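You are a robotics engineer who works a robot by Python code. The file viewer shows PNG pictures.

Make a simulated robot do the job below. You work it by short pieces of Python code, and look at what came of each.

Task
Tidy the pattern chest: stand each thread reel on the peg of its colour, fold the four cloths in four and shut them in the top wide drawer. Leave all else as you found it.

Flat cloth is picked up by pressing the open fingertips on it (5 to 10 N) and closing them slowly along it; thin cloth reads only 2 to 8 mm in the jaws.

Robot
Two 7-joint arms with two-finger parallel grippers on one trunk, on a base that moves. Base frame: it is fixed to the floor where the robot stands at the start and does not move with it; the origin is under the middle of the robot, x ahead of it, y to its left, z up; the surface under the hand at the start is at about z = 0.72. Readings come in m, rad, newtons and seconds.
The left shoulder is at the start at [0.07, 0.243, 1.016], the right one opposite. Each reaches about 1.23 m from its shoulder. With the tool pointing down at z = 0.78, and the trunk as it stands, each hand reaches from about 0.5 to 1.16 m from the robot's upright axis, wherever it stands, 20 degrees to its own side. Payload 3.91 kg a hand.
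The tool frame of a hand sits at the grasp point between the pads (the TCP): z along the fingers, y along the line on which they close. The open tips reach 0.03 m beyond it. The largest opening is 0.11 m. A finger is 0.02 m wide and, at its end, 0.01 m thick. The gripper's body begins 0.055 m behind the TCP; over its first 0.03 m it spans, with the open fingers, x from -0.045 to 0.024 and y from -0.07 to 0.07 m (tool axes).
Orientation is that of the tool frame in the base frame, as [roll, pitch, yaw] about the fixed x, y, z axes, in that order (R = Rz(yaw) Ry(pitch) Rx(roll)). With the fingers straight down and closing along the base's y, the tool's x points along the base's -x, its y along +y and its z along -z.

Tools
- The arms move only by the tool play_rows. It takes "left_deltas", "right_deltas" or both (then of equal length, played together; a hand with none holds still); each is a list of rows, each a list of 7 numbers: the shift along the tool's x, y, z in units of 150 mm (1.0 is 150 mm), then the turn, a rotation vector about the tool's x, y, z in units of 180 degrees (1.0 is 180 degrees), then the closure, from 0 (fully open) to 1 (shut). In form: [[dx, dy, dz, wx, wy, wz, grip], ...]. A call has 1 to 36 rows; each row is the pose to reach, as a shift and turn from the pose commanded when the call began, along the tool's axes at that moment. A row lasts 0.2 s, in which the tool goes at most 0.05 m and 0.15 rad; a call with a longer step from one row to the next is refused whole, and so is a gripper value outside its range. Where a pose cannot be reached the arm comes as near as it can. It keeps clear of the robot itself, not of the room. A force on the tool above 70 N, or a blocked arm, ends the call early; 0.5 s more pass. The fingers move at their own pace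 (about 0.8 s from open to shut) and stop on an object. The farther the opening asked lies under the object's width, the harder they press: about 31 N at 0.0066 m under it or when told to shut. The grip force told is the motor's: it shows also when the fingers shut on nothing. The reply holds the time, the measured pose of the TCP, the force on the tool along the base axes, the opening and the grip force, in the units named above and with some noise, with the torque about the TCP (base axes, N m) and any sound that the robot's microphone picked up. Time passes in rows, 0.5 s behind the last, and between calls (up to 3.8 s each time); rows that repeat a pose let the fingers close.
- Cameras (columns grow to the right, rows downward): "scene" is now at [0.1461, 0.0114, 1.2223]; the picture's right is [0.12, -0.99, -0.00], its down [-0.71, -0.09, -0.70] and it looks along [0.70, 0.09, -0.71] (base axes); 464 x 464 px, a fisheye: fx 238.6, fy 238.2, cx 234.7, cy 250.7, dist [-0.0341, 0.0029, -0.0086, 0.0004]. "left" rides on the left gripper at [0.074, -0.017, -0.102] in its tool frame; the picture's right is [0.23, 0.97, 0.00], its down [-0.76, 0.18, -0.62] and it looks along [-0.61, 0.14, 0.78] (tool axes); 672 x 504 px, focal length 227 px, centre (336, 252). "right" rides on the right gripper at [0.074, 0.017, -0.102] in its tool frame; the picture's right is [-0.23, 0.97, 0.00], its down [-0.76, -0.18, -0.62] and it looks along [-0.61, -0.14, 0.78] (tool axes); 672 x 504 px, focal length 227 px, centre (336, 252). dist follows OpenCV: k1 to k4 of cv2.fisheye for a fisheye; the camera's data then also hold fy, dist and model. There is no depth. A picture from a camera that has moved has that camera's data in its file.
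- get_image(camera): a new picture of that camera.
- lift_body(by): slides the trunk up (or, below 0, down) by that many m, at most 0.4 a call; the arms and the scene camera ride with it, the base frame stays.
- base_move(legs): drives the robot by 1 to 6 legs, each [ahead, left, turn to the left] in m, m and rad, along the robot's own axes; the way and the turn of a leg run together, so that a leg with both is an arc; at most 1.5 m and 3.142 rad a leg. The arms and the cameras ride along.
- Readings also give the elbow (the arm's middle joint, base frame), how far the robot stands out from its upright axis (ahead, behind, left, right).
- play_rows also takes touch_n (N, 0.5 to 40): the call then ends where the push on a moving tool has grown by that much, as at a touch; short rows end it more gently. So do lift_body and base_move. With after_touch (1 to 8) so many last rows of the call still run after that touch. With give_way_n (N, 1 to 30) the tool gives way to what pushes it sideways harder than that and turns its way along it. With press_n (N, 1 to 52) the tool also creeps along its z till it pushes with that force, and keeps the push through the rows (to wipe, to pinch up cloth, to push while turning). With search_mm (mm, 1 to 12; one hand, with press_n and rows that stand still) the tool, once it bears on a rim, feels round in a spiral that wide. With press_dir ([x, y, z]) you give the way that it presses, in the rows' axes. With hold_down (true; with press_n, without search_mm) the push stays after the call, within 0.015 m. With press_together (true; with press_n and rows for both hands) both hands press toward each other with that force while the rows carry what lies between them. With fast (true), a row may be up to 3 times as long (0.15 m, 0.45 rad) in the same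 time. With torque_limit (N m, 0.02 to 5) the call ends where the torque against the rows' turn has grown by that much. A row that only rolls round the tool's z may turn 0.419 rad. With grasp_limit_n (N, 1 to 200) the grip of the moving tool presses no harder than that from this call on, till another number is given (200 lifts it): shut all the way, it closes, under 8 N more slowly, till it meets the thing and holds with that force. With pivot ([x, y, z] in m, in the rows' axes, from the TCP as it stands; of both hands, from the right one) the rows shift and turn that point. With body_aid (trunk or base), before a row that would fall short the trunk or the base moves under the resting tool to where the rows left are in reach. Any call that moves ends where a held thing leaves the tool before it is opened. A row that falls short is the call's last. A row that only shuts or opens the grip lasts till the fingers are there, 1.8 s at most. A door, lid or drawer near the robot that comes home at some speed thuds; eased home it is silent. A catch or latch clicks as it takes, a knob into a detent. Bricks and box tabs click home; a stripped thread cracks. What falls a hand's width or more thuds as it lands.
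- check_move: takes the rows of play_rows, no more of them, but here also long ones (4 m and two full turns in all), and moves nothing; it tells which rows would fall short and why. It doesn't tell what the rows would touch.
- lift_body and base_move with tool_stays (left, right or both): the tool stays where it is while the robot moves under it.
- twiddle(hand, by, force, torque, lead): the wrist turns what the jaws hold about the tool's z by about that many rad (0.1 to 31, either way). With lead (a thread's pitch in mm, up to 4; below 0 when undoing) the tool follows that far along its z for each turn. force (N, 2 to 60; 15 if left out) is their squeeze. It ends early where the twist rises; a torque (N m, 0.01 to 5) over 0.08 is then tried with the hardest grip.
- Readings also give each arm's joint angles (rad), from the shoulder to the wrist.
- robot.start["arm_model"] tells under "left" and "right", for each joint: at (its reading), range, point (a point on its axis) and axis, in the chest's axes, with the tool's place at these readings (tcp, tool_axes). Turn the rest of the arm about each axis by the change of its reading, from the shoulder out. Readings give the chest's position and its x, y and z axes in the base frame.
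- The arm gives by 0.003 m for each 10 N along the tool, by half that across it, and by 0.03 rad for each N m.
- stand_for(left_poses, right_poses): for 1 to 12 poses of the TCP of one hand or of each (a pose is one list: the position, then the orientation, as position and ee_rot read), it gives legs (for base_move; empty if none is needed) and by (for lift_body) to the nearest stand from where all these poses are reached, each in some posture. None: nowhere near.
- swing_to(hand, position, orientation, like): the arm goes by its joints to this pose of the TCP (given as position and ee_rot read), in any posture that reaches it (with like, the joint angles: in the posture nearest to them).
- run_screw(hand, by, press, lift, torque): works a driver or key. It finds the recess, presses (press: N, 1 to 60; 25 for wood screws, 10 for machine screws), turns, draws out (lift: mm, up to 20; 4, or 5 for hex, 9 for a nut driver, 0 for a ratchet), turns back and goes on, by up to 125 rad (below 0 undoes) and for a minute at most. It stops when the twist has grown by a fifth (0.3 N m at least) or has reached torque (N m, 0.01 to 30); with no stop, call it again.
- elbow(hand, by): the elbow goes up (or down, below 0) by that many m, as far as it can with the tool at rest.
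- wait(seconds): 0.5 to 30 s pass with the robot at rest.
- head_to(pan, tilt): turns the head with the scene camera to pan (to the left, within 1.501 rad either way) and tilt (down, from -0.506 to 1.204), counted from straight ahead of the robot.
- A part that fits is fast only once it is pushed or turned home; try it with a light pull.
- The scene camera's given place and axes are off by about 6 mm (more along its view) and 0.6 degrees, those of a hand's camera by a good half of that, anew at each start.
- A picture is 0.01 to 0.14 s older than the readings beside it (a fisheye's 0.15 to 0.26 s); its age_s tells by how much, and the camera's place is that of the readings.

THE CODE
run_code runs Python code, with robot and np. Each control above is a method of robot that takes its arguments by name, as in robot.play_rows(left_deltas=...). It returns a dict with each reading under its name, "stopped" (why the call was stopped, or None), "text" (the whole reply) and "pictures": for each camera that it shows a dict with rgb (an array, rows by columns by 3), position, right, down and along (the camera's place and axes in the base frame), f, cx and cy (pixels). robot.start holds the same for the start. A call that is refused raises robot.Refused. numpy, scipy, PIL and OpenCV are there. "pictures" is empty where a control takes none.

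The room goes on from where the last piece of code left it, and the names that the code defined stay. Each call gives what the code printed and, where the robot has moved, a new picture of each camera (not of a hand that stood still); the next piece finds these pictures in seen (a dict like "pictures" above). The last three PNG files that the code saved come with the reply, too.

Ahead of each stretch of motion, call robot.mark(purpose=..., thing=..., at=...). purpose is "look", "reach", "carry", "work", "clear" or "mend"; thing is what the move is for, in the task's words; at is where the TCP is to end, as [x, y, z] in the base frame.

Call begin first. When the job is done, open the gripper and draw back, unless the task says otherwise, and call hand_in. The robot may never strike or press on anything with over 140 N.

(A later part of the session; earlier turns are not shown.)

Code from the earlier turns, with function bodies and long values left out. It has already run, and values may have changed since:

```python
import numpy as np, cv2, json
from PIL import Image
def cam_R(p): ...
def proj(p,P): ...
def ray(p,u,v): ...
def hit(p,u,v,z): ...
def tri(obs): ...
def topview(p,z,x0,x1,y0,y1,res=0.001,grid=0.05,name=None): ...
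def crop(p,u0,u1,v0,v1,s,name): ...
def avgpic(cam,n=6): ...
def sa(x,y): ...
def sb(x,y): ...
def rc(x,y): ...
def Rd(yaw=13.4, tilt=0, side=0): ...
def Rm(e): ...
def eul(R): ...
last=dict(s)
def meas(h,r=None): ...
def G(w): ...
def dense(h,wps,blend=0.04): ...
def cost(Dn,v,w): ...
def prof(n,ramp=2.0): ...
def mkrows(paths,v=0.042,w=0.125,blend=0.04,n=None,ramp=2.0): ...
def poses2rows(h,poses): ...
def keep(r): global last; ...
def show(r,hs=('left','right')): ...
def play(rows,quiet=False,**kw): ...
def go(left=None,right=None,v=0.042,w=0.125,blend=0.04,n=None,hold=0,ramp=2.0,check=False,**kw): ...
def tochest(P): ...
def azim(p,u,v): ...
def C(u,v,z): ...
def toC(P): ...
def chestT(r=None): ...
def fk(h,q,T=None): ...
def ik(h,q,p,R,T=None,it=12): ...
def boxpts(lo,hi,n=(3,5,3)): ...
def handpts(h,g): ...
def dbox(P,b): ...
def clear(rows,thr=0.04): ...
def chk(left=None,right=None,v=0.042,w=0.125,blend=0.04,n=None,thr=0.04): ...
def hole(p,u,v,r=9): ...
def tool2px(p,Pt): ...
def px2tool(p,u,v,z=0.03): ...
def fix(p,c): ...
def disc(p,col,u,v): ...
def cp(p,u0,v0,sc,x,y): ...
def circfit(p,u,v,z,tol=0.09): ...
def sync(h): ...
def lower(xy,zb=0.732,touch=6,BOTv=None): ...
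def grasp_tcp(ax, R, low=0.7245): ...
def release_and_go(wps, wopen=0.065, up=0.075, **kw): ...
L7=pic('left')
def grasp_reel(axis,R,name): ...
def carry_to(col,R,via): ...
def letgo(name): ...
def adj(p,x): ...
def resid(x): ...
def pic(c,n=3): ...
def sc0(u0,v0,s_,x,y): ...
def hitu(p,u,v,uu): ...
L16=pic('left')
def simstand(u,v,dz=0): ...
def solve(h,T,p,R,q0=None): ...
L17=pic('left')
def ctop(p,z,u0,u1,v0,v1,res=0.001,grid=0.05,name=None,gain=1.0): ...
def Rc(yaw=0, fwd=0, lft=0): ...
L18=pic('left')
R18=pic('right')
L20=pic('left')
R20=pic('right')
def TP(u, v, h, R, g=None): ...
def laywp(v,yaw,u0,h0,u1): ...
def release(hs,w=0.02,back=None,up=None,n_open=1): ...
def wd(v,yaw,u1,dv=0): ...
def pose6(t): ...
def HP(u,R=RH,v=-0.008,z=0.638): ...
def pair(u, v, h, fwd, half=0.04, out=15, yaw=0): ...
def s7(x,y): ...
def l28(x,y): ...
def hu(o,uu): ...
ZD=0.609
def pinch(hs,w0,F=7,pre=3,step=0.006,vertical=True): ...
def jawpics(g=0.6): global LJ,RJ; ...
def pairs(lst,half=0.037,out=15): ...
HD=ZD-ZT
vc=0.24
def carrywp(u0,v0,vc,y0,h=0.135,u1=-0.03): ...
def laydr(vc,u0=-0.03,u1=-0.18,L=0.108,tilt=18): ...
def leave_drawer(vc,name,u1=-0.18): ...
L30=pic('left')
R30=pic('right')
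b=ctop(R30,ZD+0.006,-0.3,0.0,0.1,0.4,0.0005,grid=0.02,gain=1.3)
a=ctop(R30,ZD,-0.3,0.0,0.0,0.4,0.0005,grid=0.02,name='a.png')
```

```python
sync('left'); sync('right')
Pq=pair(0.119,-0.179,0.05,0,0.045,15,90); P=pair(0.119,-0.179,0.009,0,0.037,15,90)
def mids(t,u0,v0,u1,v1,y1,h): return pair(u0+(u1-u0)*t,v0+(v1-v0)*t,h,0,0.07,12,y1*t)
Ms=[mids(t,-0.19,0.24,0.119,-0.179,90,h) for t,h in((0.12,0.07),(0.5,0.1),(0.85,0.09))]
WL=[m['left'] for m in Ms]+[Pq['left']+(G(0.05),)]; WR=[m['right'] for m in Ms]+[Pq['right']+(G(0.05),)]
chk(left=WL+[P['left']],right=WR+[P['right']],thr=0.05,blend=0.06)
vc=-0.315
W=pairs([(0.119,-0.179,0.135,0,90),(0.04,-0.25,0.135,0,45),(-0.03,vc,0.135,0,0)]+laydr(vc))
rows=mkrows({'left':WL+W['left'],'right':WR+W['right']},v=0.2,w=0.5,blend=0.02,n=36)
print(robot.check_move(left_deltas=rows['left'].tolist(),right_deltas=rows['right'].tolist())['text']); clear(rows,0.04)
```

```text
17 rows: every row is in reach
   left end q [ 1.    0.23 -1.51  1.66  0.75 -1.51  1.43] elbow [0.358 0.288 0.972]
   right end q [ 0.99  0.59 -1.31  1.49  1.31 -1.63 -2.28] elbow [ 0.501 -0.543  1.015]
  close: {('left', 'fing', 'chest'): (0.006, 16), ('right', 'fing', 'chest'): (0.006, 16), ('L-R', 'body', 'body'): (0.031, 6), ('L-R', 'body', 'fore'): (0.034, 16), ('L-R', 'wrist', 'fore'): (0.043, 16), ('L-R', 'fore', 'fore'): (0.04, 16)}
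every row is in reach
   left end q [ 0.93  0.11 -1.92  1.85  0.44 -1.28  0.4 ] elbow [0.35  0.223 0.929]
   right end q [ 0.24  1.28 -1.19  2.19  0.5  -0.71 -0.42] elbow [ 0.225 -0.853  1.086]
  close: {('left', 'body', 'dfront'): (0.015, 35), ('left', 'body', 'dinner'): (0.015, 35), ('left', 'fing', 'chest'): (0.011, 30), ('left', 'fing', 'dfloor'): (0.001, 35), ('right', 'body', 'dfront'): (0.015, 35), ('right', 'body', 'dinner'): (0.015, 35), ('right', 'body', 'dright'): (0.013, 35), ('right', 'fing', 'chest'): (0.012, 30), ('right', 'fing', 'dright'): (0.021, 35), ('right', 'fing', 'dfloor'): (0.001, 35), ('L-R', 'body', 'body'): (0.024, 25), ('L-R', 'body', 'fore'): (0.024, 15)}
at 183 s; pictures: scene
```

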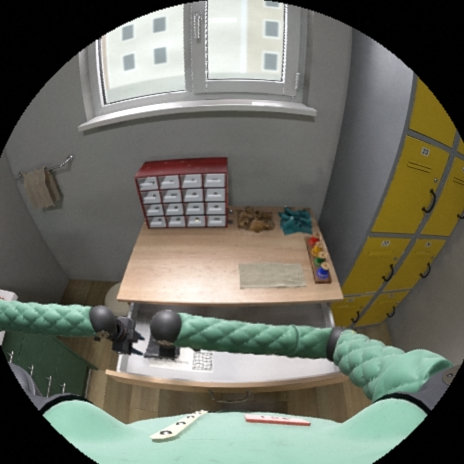

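```python
Pq=pair(0.119,-0.179,0.05,0,0.045,15,-90); P=pair(0.119,-0.179,0.009,0,0.037,15,-90)
Ms=[mids(t,-0.19,0.24,0.119,-0.179,-90,h) for t,h in((0.12,0.07),(0.5,0.1),(0.85,0.09))]
WL=[m['left'] for m in Ms]+[Pq['left']+(G(0.05),)]; WR=[m['right'] for m in Ms]+[Pq['right']+(G(0.05),)]
chk(left=WL+[P['left']],right=WR+[P['right']],thr=0.06,blend=0.06)
```

```text
19 rows: every row is in reach
   left end q [ 1.25  0.1  -1.72  1.18  1.58 -1.41 -2.05] elbow [0.434 0.236 1.086]
   right end q [ 0.4   0.55 -0.72  1.95  0.51 -1.65  0.8 ] elbow [ 0.318 -0.58   0.839]
  close: {('left', 'fing', 'chest'): (0.006, 18), ('right', 'fing', 'chest'): (0.006, 18), ('L-R', 'body', 'body'): (0.031, 18), ('L-R', 'body', 'wrist'): (0.054, 18), ('L-R', 'fing', 'fing'): (0.055, 18), ('L-R', 'wrist', 'body'): (0.054, 18)}
at 183 s; pictures: scene
```

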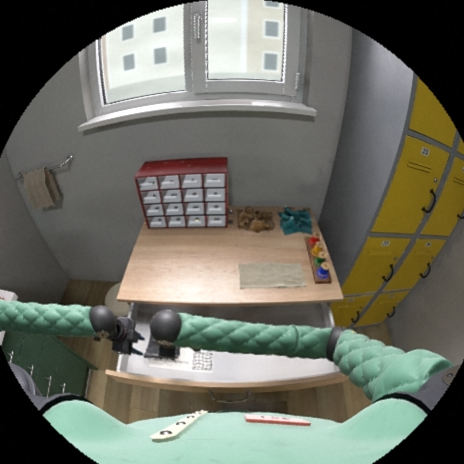

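```python
robot.mark(purpose="reach",thing="beige cloth, for the second fold",at=P['left'][0].round(4).tolist())
r=go(left=WL,right=WR,blend=0.06,ramp=3)
L31=pic('left'); R31=pic('right')
a=ctop(L31,0.7235,0.0,0.25,-0.35,0.0,0.0005,grid=0.02); b=ctop(R31,0.7235,0.0,0.25,-0.35,0.0,0.0005,grid=0.02)
Image.fromarray(np.hstack([a,b])).save('a.png'); print(last['right_elbow'],last['left_elbow'])
```

```text
t 187.8 stopped: None
  left [ 0.7161 -0.1296  0.7976] err [-0.5 -1.3 -1.9] rot err [ 0.33  0.21 -0.21] F [-0.5, 0.0, 0.4] open 0.0488 gf 0.1
  right [ 0.6136 -0.153   0.7978] err [-0.3 -0.2 -1.7] rot err [0.33 0.18 0.02] F [0.3, -0.4, -0.6] open 0.0499 gf 0.0
  > left joints allow a turn about the tool's z of: [0.873, -5.061]
  > right joints allow a turn about the tool's z of: [2.618, -4.363]
  > stops so far: 1, the hardest at 94 N
[0.325, -0.585, 0.841] [0.44, 0.249, 1.112]
at 188 s; pictures: scene, right, left, a.png
```

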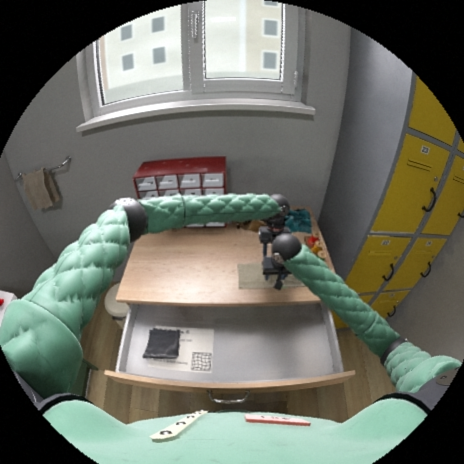

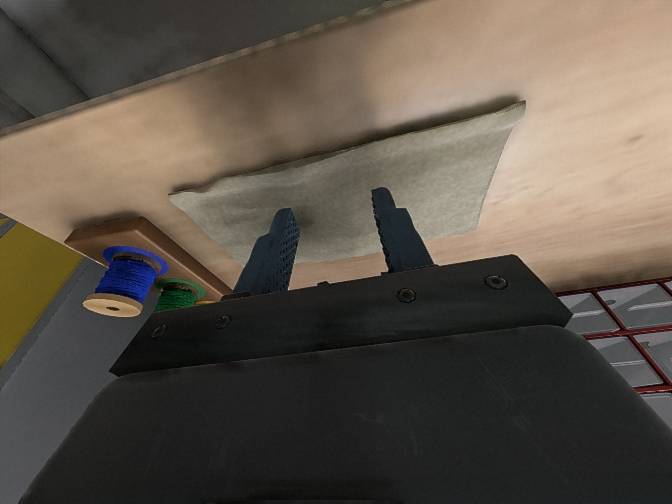

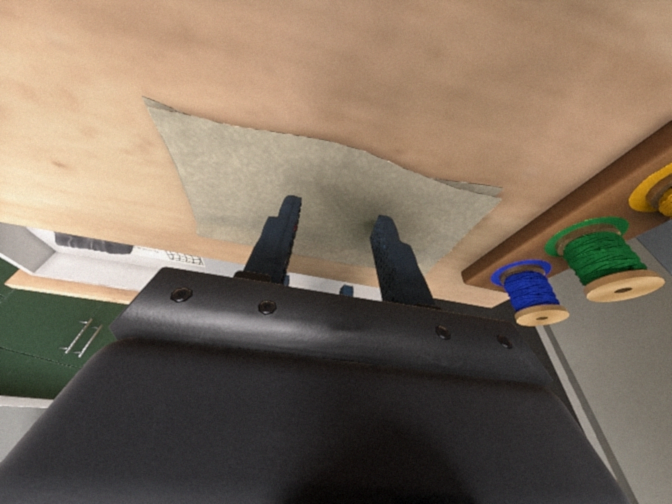

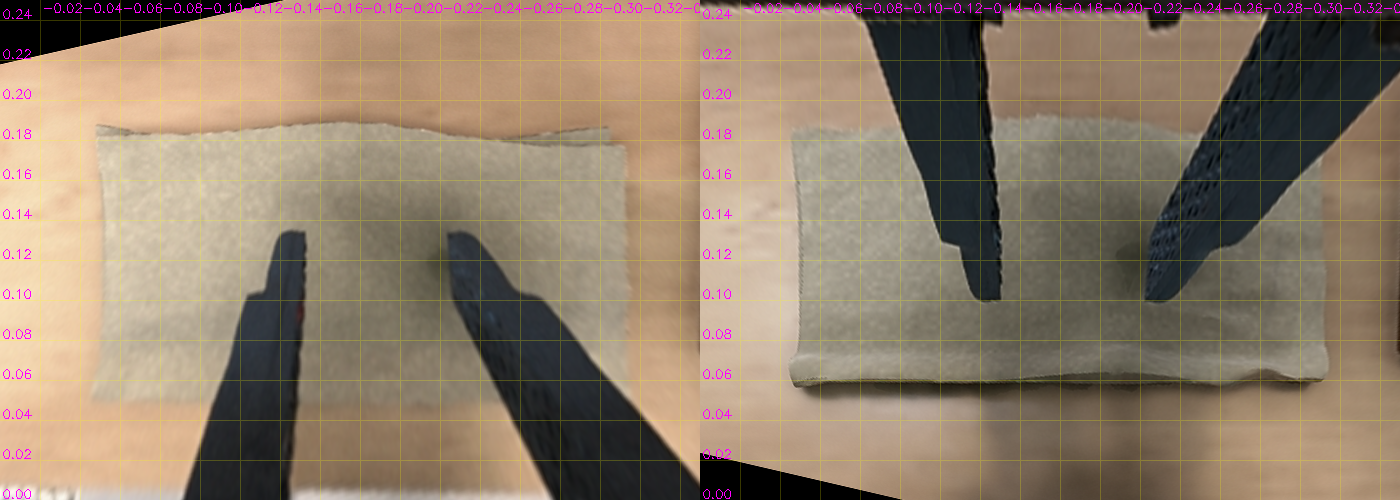

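```python
sync('left'); sync('right')
P=pair(0.119,-0.18,0.009,0,0.037,15,-90)
go(left=[P['left']],right=[P['right']],v=0.015,quiet=True)
robot.mark(purpose="work",thing="beige cloth: pinch up both layers",at=P['left'][0].round(4).tolist())
r=pinch(['left','right'],0.05,F=8)
jawpics()
```

```text
t 192.5 stopped: None
  left [ 0.7095 -0.1319  0.7533] err [0. 0. 0.] rot err [-0.17 -0.15  0.17] F [-0.1, -1.2, 7.6] open 0.0078 gf 30.5
  right [ 0.622  -0.1512  0.7535] err [0. 0. 0.] rot err [-0.02 -0.31  0.07] F [0.2, -0.4, 8.0] open 0.0086 gf 18.7
  > left joints allow a turn about the tool's z of: [0.873, -5.061]
  > right joints allow a turn about the tool's z of: [2.618, -4.712]
  > stops so far: 1, the hardest at 94 N
at 193 s; pictures: scene, right, left, jaws.png
```

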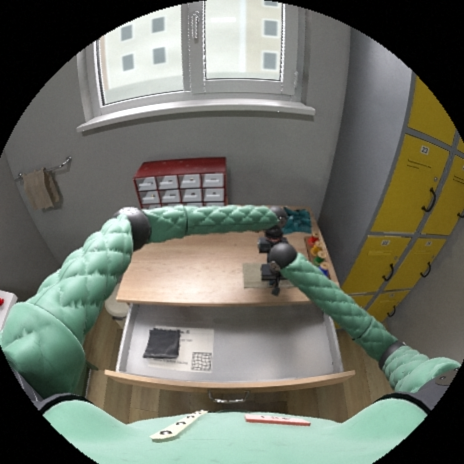

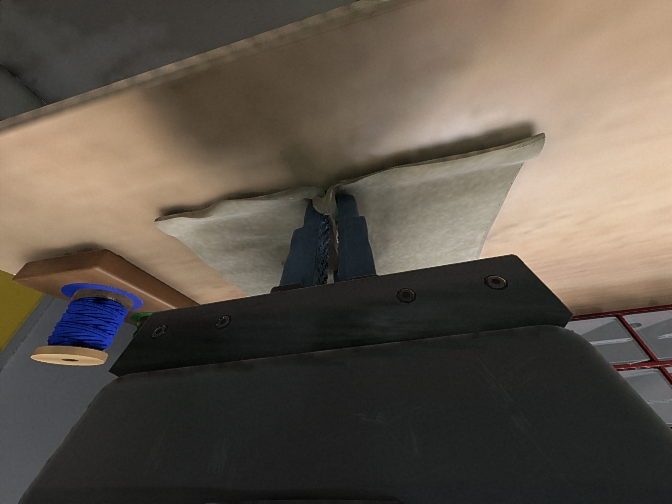

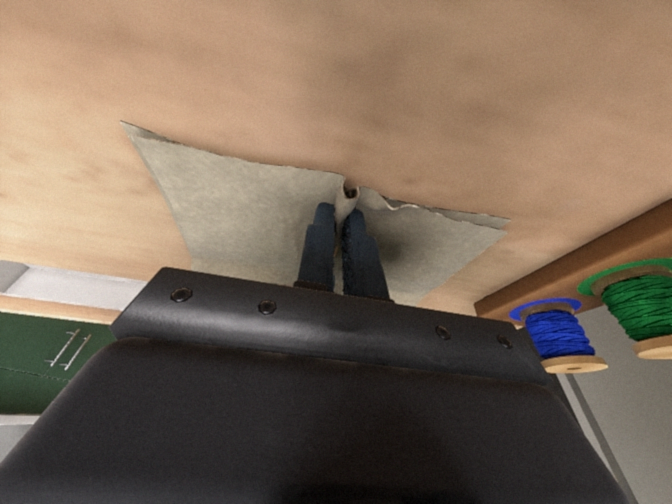

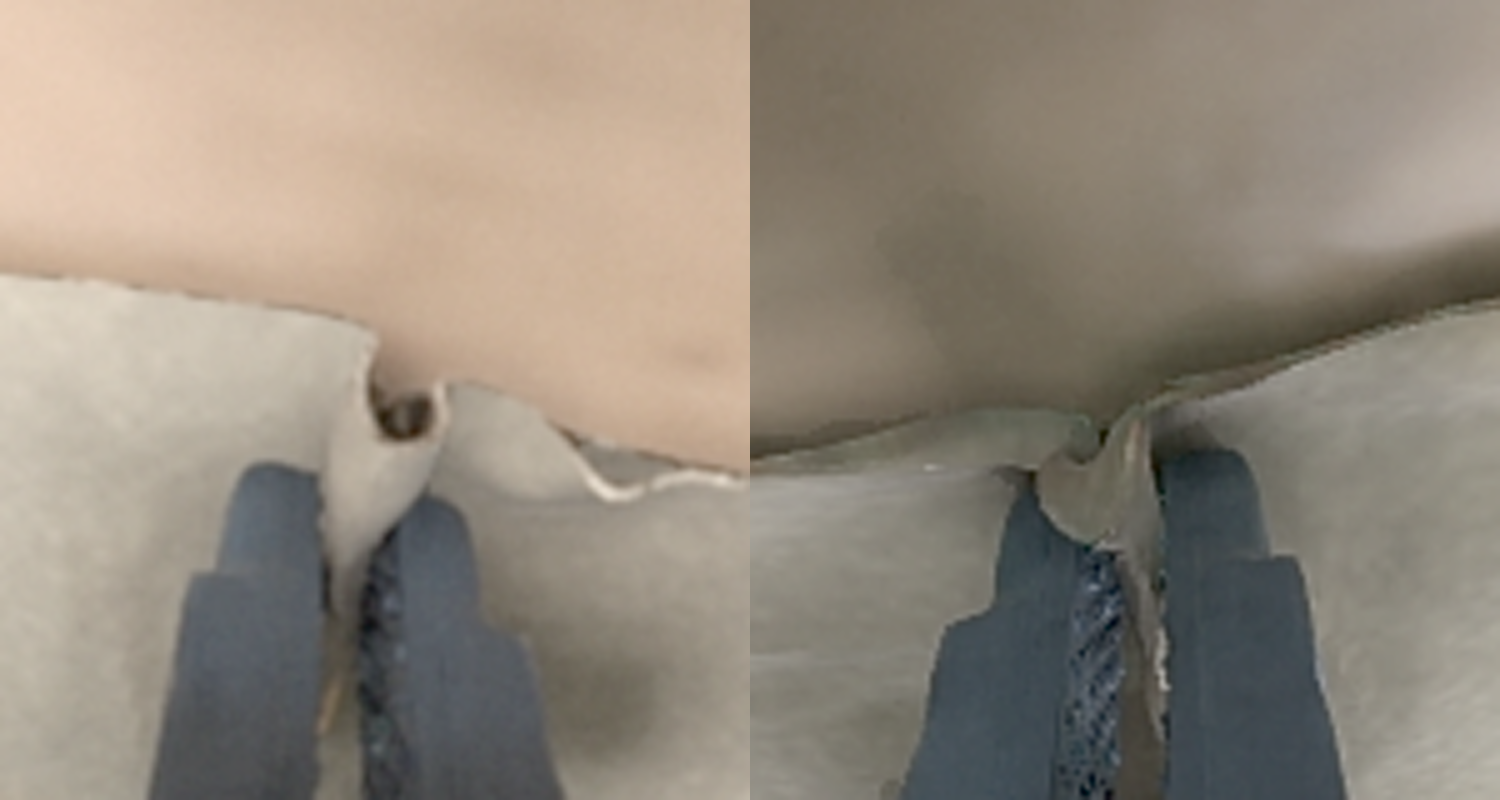

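```python
sync('left'); sync('right')
vc=-0.315
robot.mark(purpose="work",thing="beige cloth: fold in four",at=pair(0.119,-0.18,0.135,0,0.037,15,-90)['left'][0].round(4).tolist())
r=go(**pairs([(0.119,-0.18,0.135,0,-90)]),v=0.018)
sync('left'); sync('right')
def carrywp(u0,v0,vc,y0,h=0.135,u1=-0.04):
    return [(u0+(u1-u0)*t,v0+(vc-v0)*t**1.5,h,0,y0*(1-t)) for t in np.linspace(0,1,9)[1:]]
cw=carrywp(0.119,-0.18,vc,-90)
chk(**pairs(cw+[(-0.045,vc,0.105,0,0)]+laydr(vc)),blend=0.02,thr=0.04)
```

```text
t 195.0 stopped: None
  left [ 0.7087 -0.1303  0.881 ] err [-0.3  0.8 -3.5] rot err [-0.09 -0.01  0.15] F [-0.2, -0.4, 0.4] open 0.0078 gf 29.9
  right [ 0.6222 -0.1521  0.8812] err [ 0.3 -0.2 -3.3] rot err [-0.15  0.25  0.08] F [0.3, -0.2, 0.0] open 0.008 gf 15.7
  > left joints allow a turn about the tool's z of: [0.873, -5.236]
  > right joints allow a turn about the tool's z of: [2.443, -4.363]
  > stops so far: 1, the hardest at 94 N
22 rows: every row is in reach
   left end q [ 1.    0.09 -1.99  1.87  0.46 -1.25  0.48] elbow [0.378 0.214 0.957]
   right end q [-0.12  1.21 -0.77  2.21  0.55 -0.8  -0.59] elbow [ 0.172 -0.859  1.039]
  close: {('left', 'body', 'dfront'): (0.015, 21), ('left', 'body', 'dinner'): (0.015, 21), ('left', 'fing', 'chest'): (0.031, 15), ('left', 'fing', 'dfloor'): (0.009, 21), ('right', 'body', 'dfront'): (0.015, 21), ('right', 'body', 'dinner'): (0.015, 21), ('right', 'body', 'dright'): (0.013, 21), ('right', 'fing', 'chest'): (0.031, 15), ('right', 'fing', 'dright'): (0.025, 21), ('right', 'fing', 'dfloor'): (0.009, 21), ('L-R', 'body', 'body'): (0.03, 0)}
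at 195 s; pictures: scene, right, left
```

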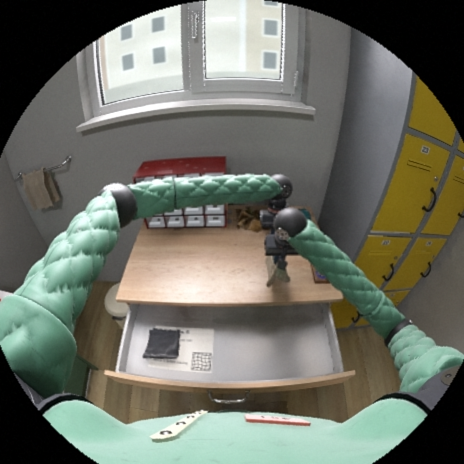

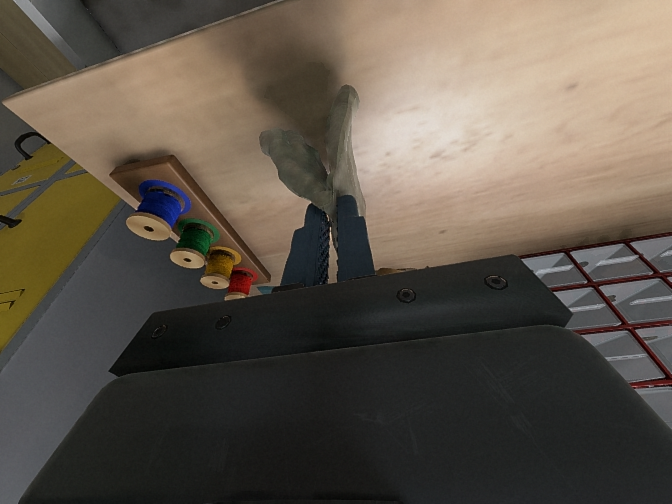

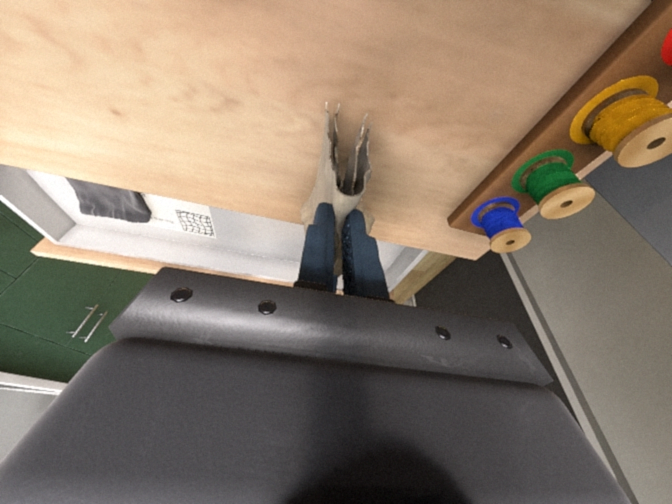

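```python
robot.mark(purpose="carry",thing="beige cloth into the top wide drawer",at=pair(-0.18,vc,HD+0.015,18,0.037,15,0)['left'][0].round(4).tolist())
r=go(**pairs(cw+[(-0.048,vc,0.10,0,0)]),w=0.11,blend=0.02,ramp=3)
R32=pic('right',1)
print('right wall foot seen',[toC(hit(R32,*uv,ZD)).round(3) for uv in [(336,20),(336,60)]])
```

```text
t 199.5 stopped: None
  left [ 0.5233 -0.268   0.8497] err [-0.6  0.   0.2] rot err [ 0.06  0.22 -0.66] F [0.9, -2.3, 0.5] open 0.003 gf 31.4
  right [ 0.5439 -0.3542  0.849 ] err [-0.8  0.9 -0.5] rot err [-0.01  0.09 -0.38] F [-0.3, 1.8, 0.2] open 0.003 gf 30.8
  > left joints allow a turn about the tool's z of: [3.316, -3.491]
  > right joints allow a turn about the tool's z of: [4.014, -2.269]
  > stops so far: 1, the hardest at 94 N
right wall foot seen [array([-0.076, -0.405,  0.609]), array([-0.069, -0.375,  0.609])]
at 200 s; pictures: scene, right, left
```

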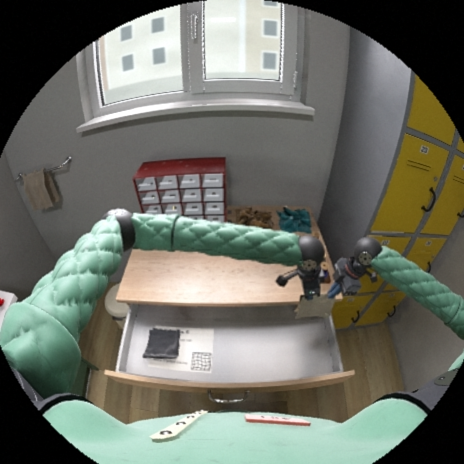

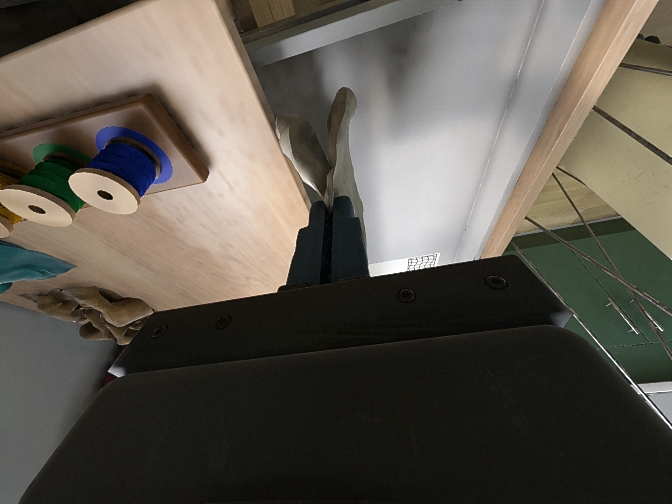

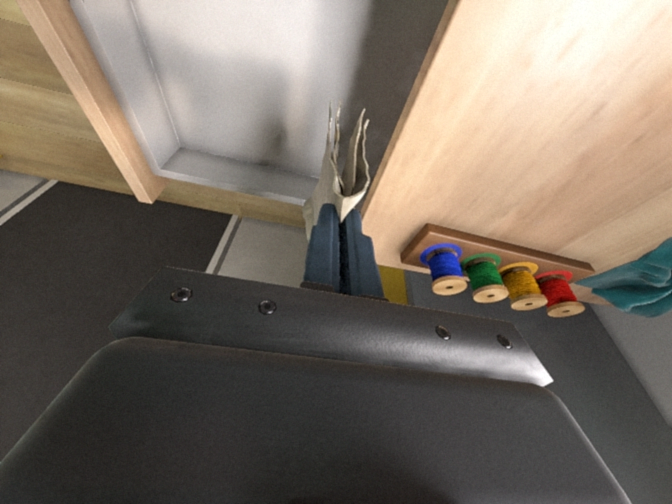

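```python
L32=pic('left',1)
w1=toC(hit(L32,181,147,ZD)); print(w1.round(3),toC(hit(R32,330,44,0.66)).round(3),toC(hit(L32,163,168,0.66)).round(3))
assert w1[1]<-0.392
sync('left'); sync('right')
r=go(**pairs([(-0.04,vc,0.05,0,0)]+laydr(vc,u0=-0.032)),v=0.02,w=0.07,blend=0.02)
jawpics()
```

```text
[-0.279 -0.402  0.609] [-0.066 -0.399  0.66 ] [-0.281 -0.405  0.66 ]
t 203.5 stopped: None
  left [ 0.3886 -0.3012  0.6505] err [ 1.8 -0.5 -1.1] rot err [0.02 0.11 0.03] F [1.1, -2.1, 0.4] open 0.003 gf 31.3
  right [ 0.4087 -0.3879  0.6516] err [ 1.1 -0.1  0. ] rot err [0.07 0.19 0.23] F [0.0, 2.2, -0.2] open 0.003 gf 30.8
  > left joints allow a turn about the tool's z of: [2.094, -3.665]
  > right joints allow a turn about the tool's z of: [4.538, -2.793]
  > stops so far: 1, the hardest at 94 N
at 204 s; pictures: scene, right, left, jaws.png
```

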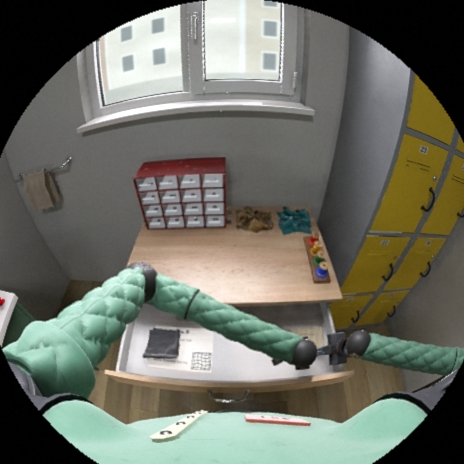

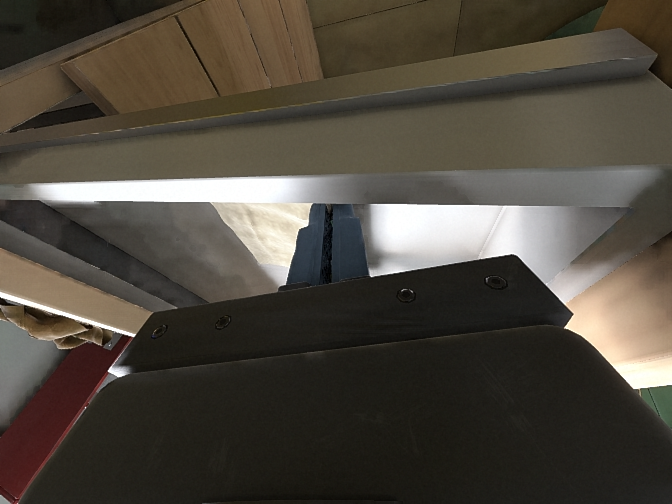

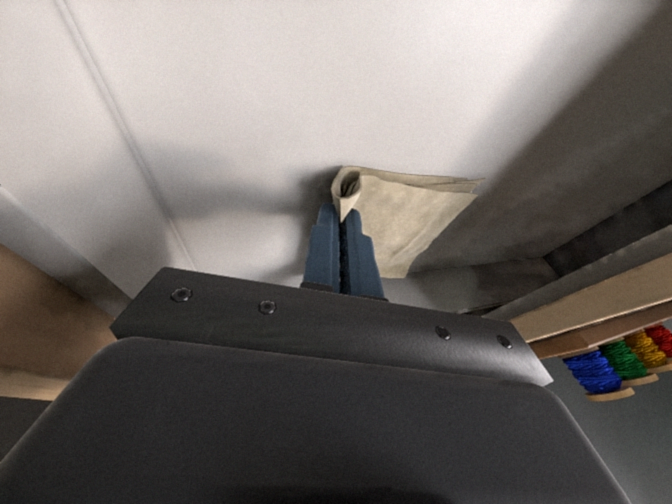

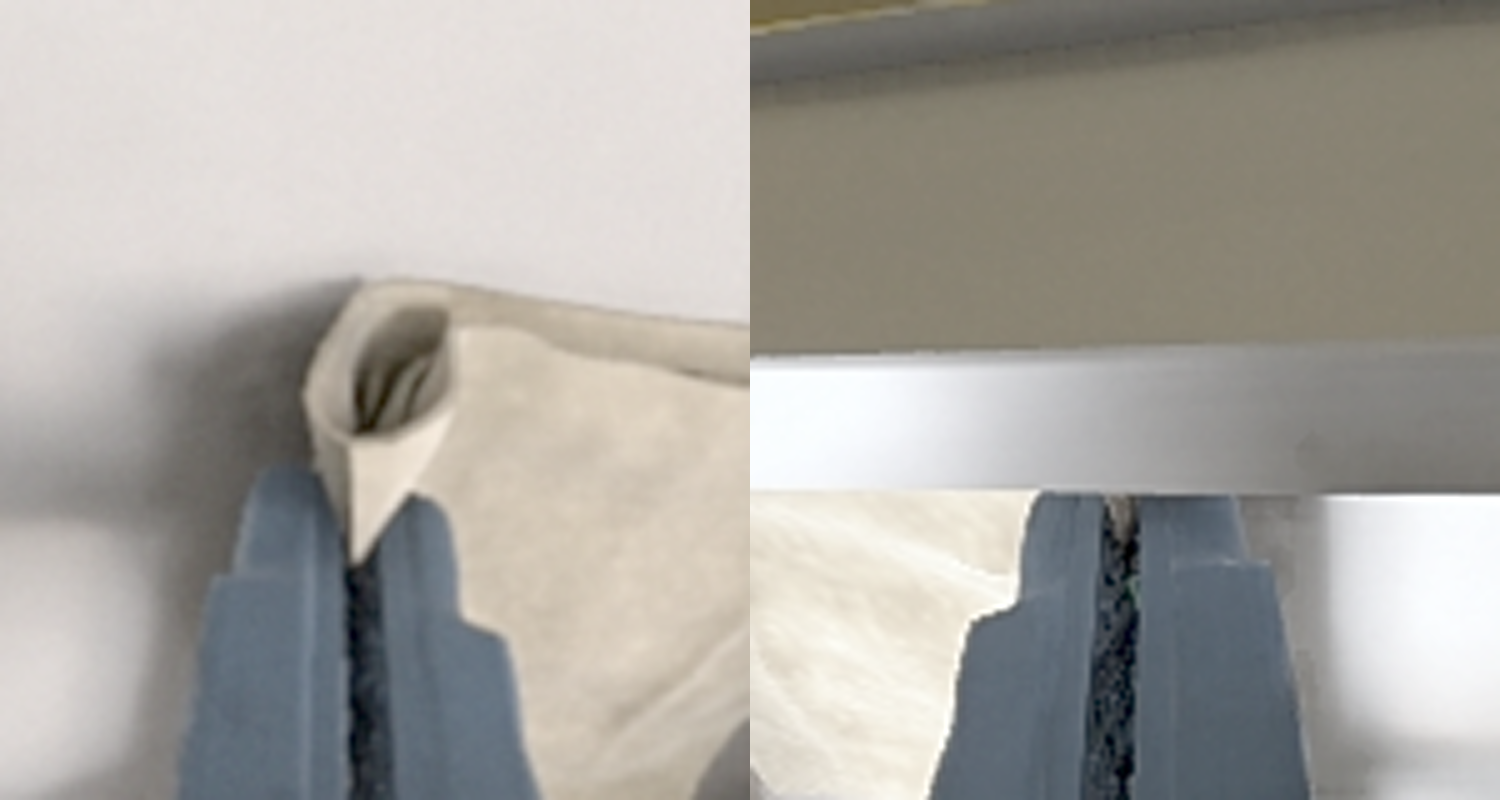

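```python
r=leave_drawer(vc,'beige cloth')
L33=pic('left'); R33=pic('right')
a=ctop(L33,ZD+0.006,-0.3,0.0,-0.45,-0.15,0.0005,grid=0.02); b=ctop(R33,ZD+0.006,-0.3,0.0,-0.45,-0.15,0.0005,grid=0.02)
Image.fromarray(np.hstack([a,b])).save('a.png')
def big(p,u0,u1,v0,v1,s_,g=0.75):
    im=(255*(p['rgb'][v0:v1,u0:u1]/255.)**g).astype(np.uint8); return cv2.resize(im,None,fx=s_,fy=s_,interpolation=cv2.INTER_CUBIC)
Image.fromarray(np.vstack([np.hstack([big(L20,420,630,160,310,3),big(R20,90,300,200,350,3,0.55)]),np.hstack([big(L18,462,672,210,360,3),big(L7,0,210,105,255,3)])])).save('b.png')
Image.fromarray(big(R20,0,240,20,250,5,0.55)).save('c.png')
```

```text
left end q [ 1.08  0.14 -1.84  1.98  0.83 -1.32  0.39] elbow [0.392 0.239 1.001]
   right end q [ 0.03  1.3  -0.74  2.33  0.92 -1.08 -0.63] elbow [ 0.203 -0.874  1.092]
  close: {('left', 'body', 'dfront'): (0.015, 0), ('left', 'fing', 'dfloor'): (0.012, 0), ('right', 'body', 'dfront'): (0.014, 0), ('right', 'fing', 'dfloor'): (0.013, 0)}
t 206.3 stopped: None
  left [ 0.379  -0.29    0.7498] err [-1.7  0.3  0.1] rot err [ 0.06 -0.35  0.12] F [0.2, 0.0, 0.6] open 0.0437 gf 0.1
  right [ 0.4058 -0.4005  0.7496] err [-0.9 -0.7 -0.1] rot err [ 0.08 -0.46 -0.25] F [0.1, -0.5, -0.3] open 0.0435 gf 0.1
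  > left joints allow a turn about the tool's z of: [3.316, -3.665]
  > right joints allow a turn about the tool's z of: [4.712, -2.443]
  > stops so far: 1, the hardest at 94 N
at 206 s; pictures: scene, right, left, a.png, b.png, c.png
```

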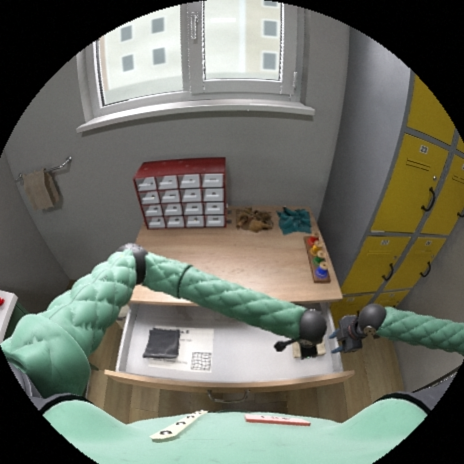

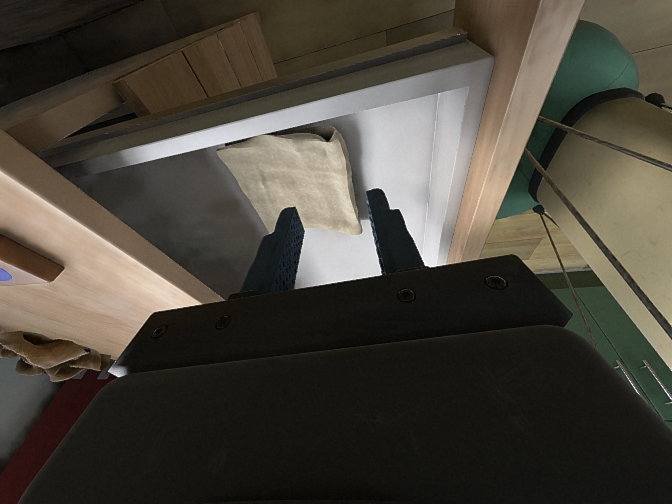

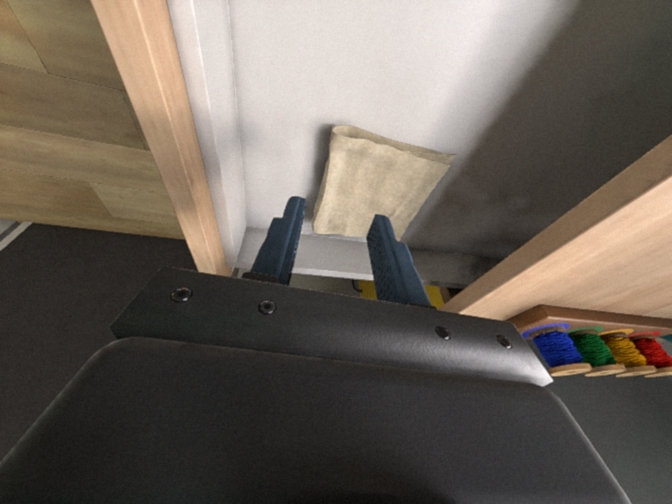

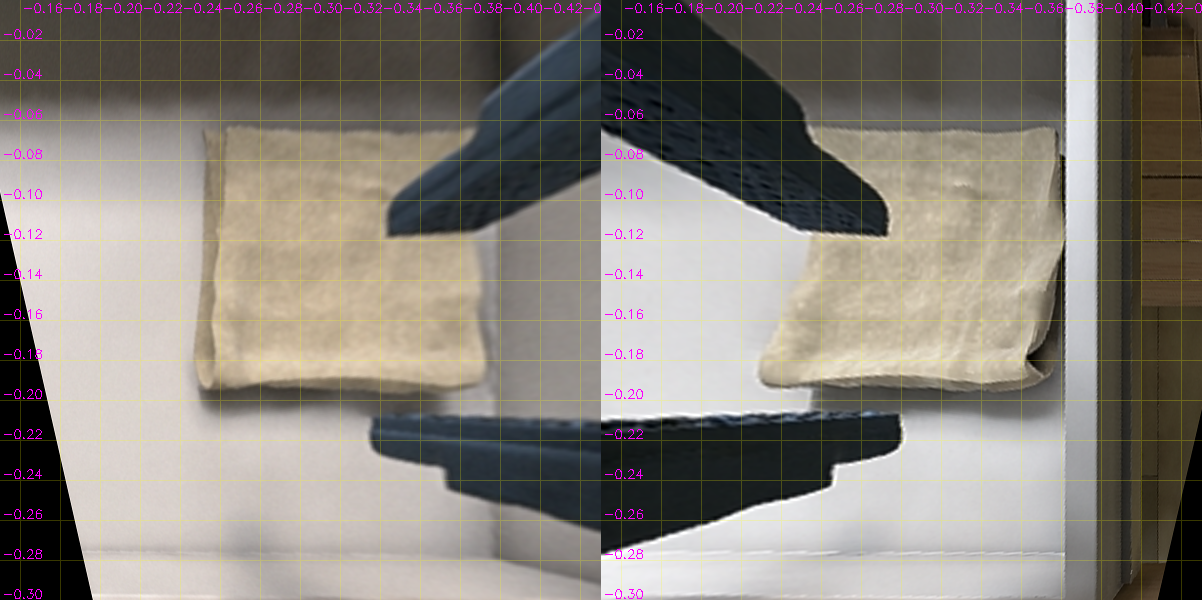

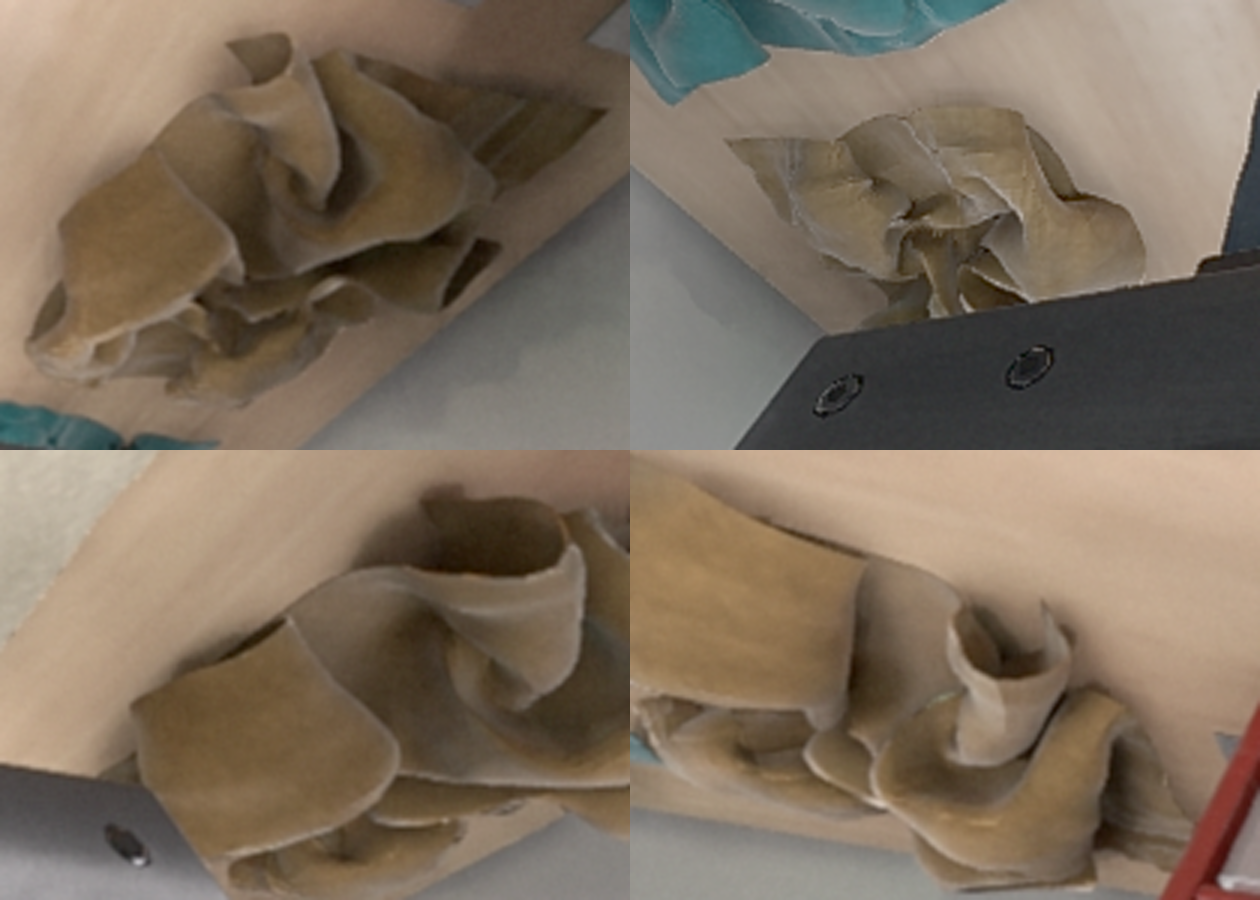

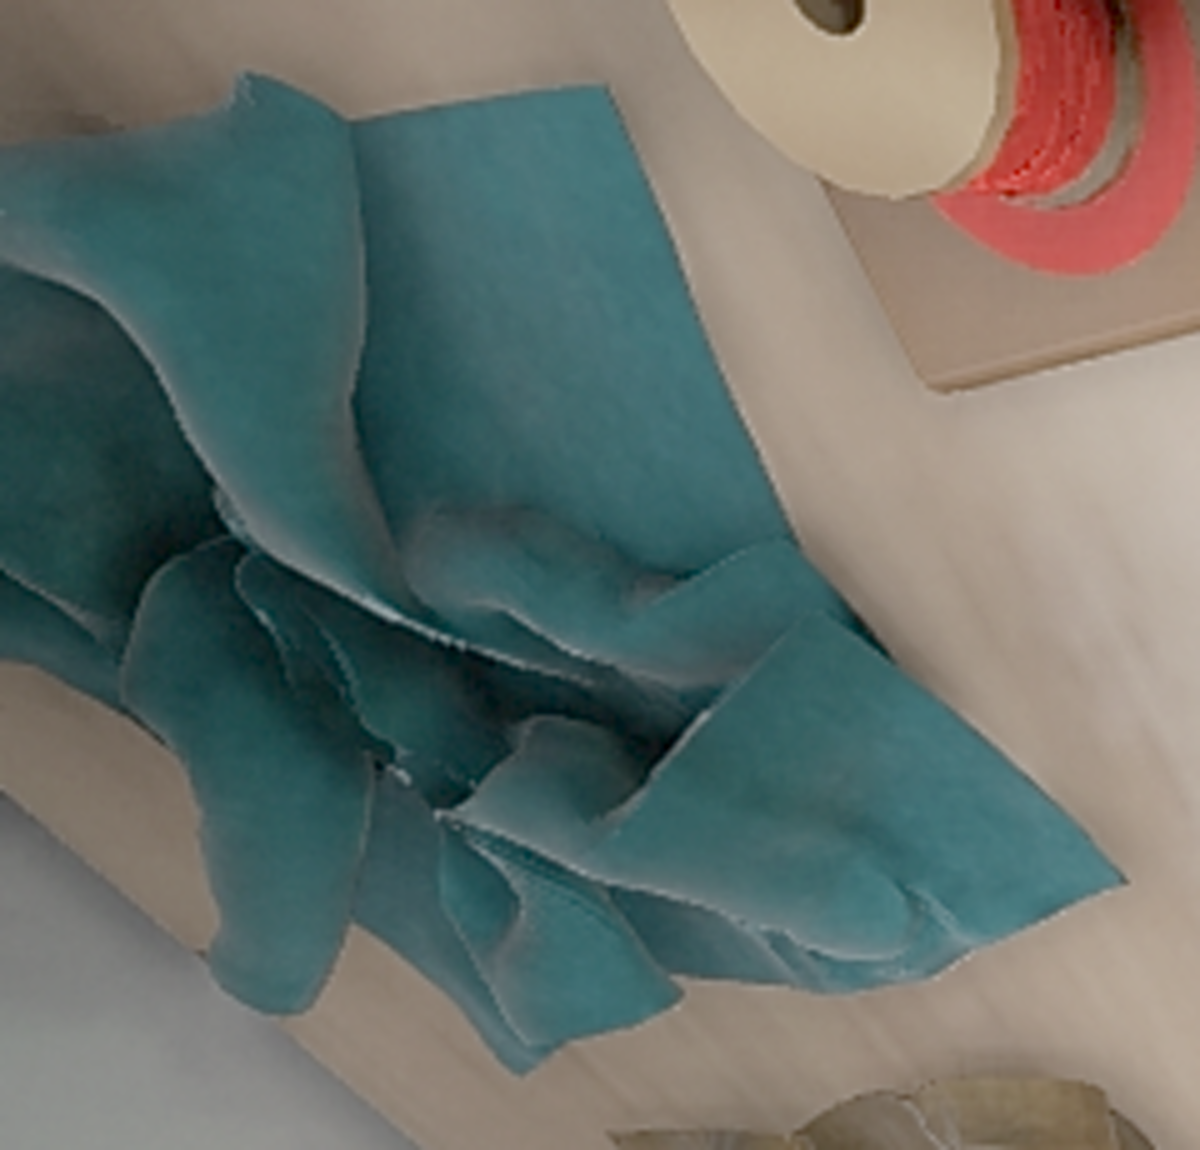

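```python
def Ry_(yaw,tilt=0): return Rd(13.4+yaw,tilt)
print(toC(hit(R20,1128/5,20+883/5,0.7215)).round(4),toC(hit(R20,607/5,20+86/5,0.7215)).round(4))
X,e=tri([(R20,1128/5,20+883/5),(L16,238,206),(L17,209,181),(R18,143,255)]); print(toC(X).round(4),e)
X,e=tri([(R20,607/5,20+86/5),(L16,117,189),(L17,107,144)]); print(toC(X).round(4),e)
sync('left'); sync('right')
RL=Ry_(-45,15); RRt=Ry_(40,5)
WL=[TP(-0.15,-0.25,0.09,Ry_(-80,10)),TP(0.30,-0.24,0.11,RL),TP(0.365,-0.275,0.055,RL,G(0.028))]
WR=[TP(-0.15,-0.37,0.09,Ry_(80,10)),TP(0.0,-0.37,0.13,Ry_(50,10)),TP(0.10,-0.37,0.14,Ry_(30,15),G(0.028))]
chk(left=WL+[TP(0.378,-0.288,0.003,RL)],right=WR,thr=0.06,blend=0.06)
chk(left=WL+[TP(0.33,-0.2,0.02,RL)],right=WR+[TP(0.38,-0.39,0.11,RRt),TP(0.385,-0.393,0.003,RRt)],thr=0.06,blend=0.02)
```

```text
[ 0.3557 -0.2618  0.7215] [ 0.3658 -0.4067  0.7215]
[ 0.349  -0.2654  0.7313] [[0.3, -0.4], [0.2, 0.1], [0.5, -0.3], [-2.1, 0.7]]
[ 0.3584 -0.404   0.7313] [[1.4, 0.3], [-0.9, -0.1], [0.3, 0.7]]
19 rows: every row is in reach
   left end q [ 1.18 -0.29 -1.43  0.36  1.24 -1.05 -0.13] elbow [0.445 0.016 1.076]
   right end q [ 0.49  0.92 -0.57  2.    1.01 -1.56  0.17] elbow [ 0.333 -0.744  0.97 ]
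  close: {('left', 'body', 'pegs'): (0.033, 18), ('left', 'fing', 'chest'): (-0.0, 18), ('L-R', 'body', 'body'): (0.047, 3)}
21 rows: every row is in reach
   left end q [ 1.17  0.06 -1.48  0.98  1.16 -1.14  0.16] elbow [0.429 0.204 1.053]
   right end q [ 0.93  0.47 -0.8   0.92  0.91 -1.46 -0.47] elbow [ 0.505 -0.501  0.984]
  close: {('left', 'fing', 'chest'): (0.017, 20), ('right', 'body', 'locker'): (0.05, 20), ('right', 'body', 'pegs'): (0.016, 20), ('right', 'fing', 'chest'): (0.002, 20), ('right', 'fing', 'pegs'): (0.026, 20), ('right', 'wrist', 'pegs'): (0.049, 20), ('right', 'fore', 'locker'): (0.019, 16), ('L-R', 'body', 'body'): (0.012, 10), ('L-R', 'body', 'fing'): (0.052, 9), ('L-R', 'body', 'wrist'): (0.054, 16), ('L-R', 'fing', 'body'): (0.056, 15), ('L-R', 'wrist', 'body'): (0.037, 16), ('L-R', 'fore', 'body'): (0.053, 16)}
at 206 s; pictures: scene
```

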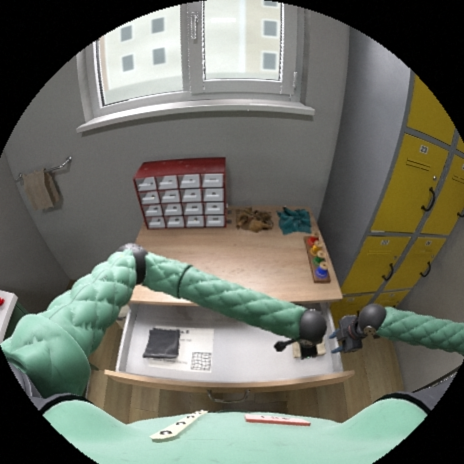

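```python
RL=Ry_(-30,10); RRt=Ry_(30,10)
WL=[TP(-0.15,-0.23,0.09,Ry_(-80,10)),TP(0.15,-0.08,0.13,Ry_(-50,10)),TP(0.345,-0.05,0.095,RL,G(0.06))]
WR=[TP(-0.15,-0.37,0.09,Ry_(80,10)),TP(0.1,-0.31,0.14,Ry_(50,10)),TP(0.345,-0.245,0.095,RRt,G(0.06))]
chk(left=WL,right=WR,thr=0.06,blend=0.08)
```

```text
17 rows: every row is in reach
   left end q [ 1.25  0.29 -1.47  1.17  1.22 -1.29  0.38] elbow [0.404 0.321 1.099]
   right end q [ 0.87  0.44 -0.75  1.3   0.83 -1.6  -0.02] elbow [ 0.489 -0.492  0.957]
  close: {('left', 'body', 'cab'): (-0.0, 16), ('left', 'fing', 'cab'): (0.029, 16), ('left', 'wrist', 'cab'): (0.038, 16), ('left', 'fore', 'cab'): (0.043, 16), ('L-R', 'body', 'body'): (0.044, 16)}
at 206 s; pictures: scene
```

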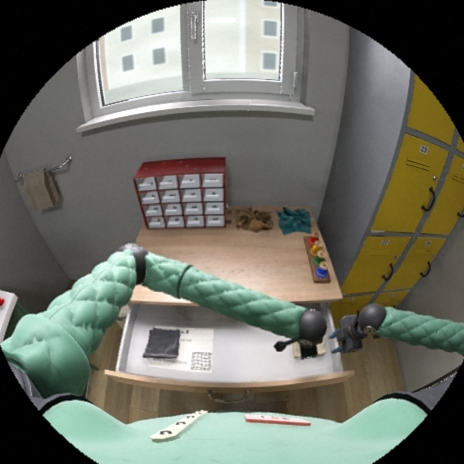

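```python
RL=Ry_(-15,10); RRt=Ry_(15,5)
WL=[TP(-0.15,-0.23,0.09,Ry_(-80,10)),TP(0.12,-0.06,0.14,Ry_(-45,10)),TP(0.30,-0.02,0.13,RL,G(0.09))]
WR=[TP(-0.15,-0.37,0.09,Ry_(80,10)),TP(0.1,-0.31,0.14,Ry_(50,10)),TP(0.39,-0.215,0.10,RRt,G(0.09))]
chk(left=WL,right=WR,thr=0.06,blend=0.08)
```

```text
18 rows: every row is in reach
   left end q [ 1.25  0.39 -1.44  1.39  1.17 -1.38  0.74] elbow [0.378 0.371 1.106]
   right end q [ 0.97  0.32 -0.77  1.08  0.76 -1.65  0.19] elbow [ 0.519 -0.417  0.985]
  close: {('left', 'body', 'cab'): (0.051, 17), ('L-R', 'body', 'body'): (0.049, 0)}
at 206 s; pictures: scene
```

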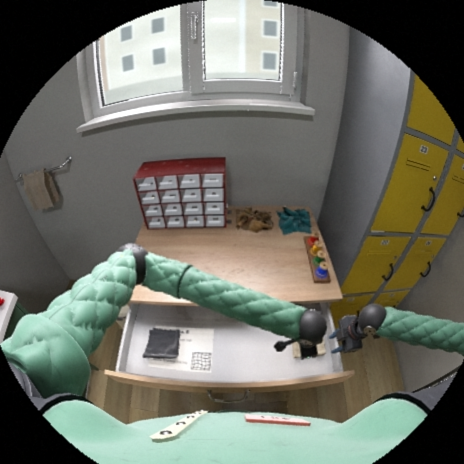

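```python
robot.mark(purpose="reach",thing="brown cloth's near corners",at=WR[-1][0].round(4).tolist())
r=go(left=WL,right=WR,blend=0.08,ramp=3)
L34=pic('left',4); R34=pic('right',4); print(last['right_elbow'],last['left_elbow'])
```

```text
t 211.2 stopped: None
  left [0.7977 0.0581 0.8804] err [-1.6  1.9  0.4] rot err [-0.02  0.09  0.3 ] F [0.4, -0.1, 0.3] open 0.0886 gf 0.1
  right [ 0.9352 -0.1127  0.8491] err [ 0.3  1.3 -1.3] rot err [-0.16  0.25 -0.01] F [-0.1, -0.6, 0.1] open 0.0886 gf 0.0
  > left joints allow a turn about the tool's z of: [3.84, -2.967]
  > right joints allow a turn about the tool's z of: [3.491, -3.316]
  > stops so far: 1, the hardest at 94 N
[0.517, -0.426, 0.983] [0.375, 0.384, 1.105]
at 211 s; pictures: scene, right, left
```

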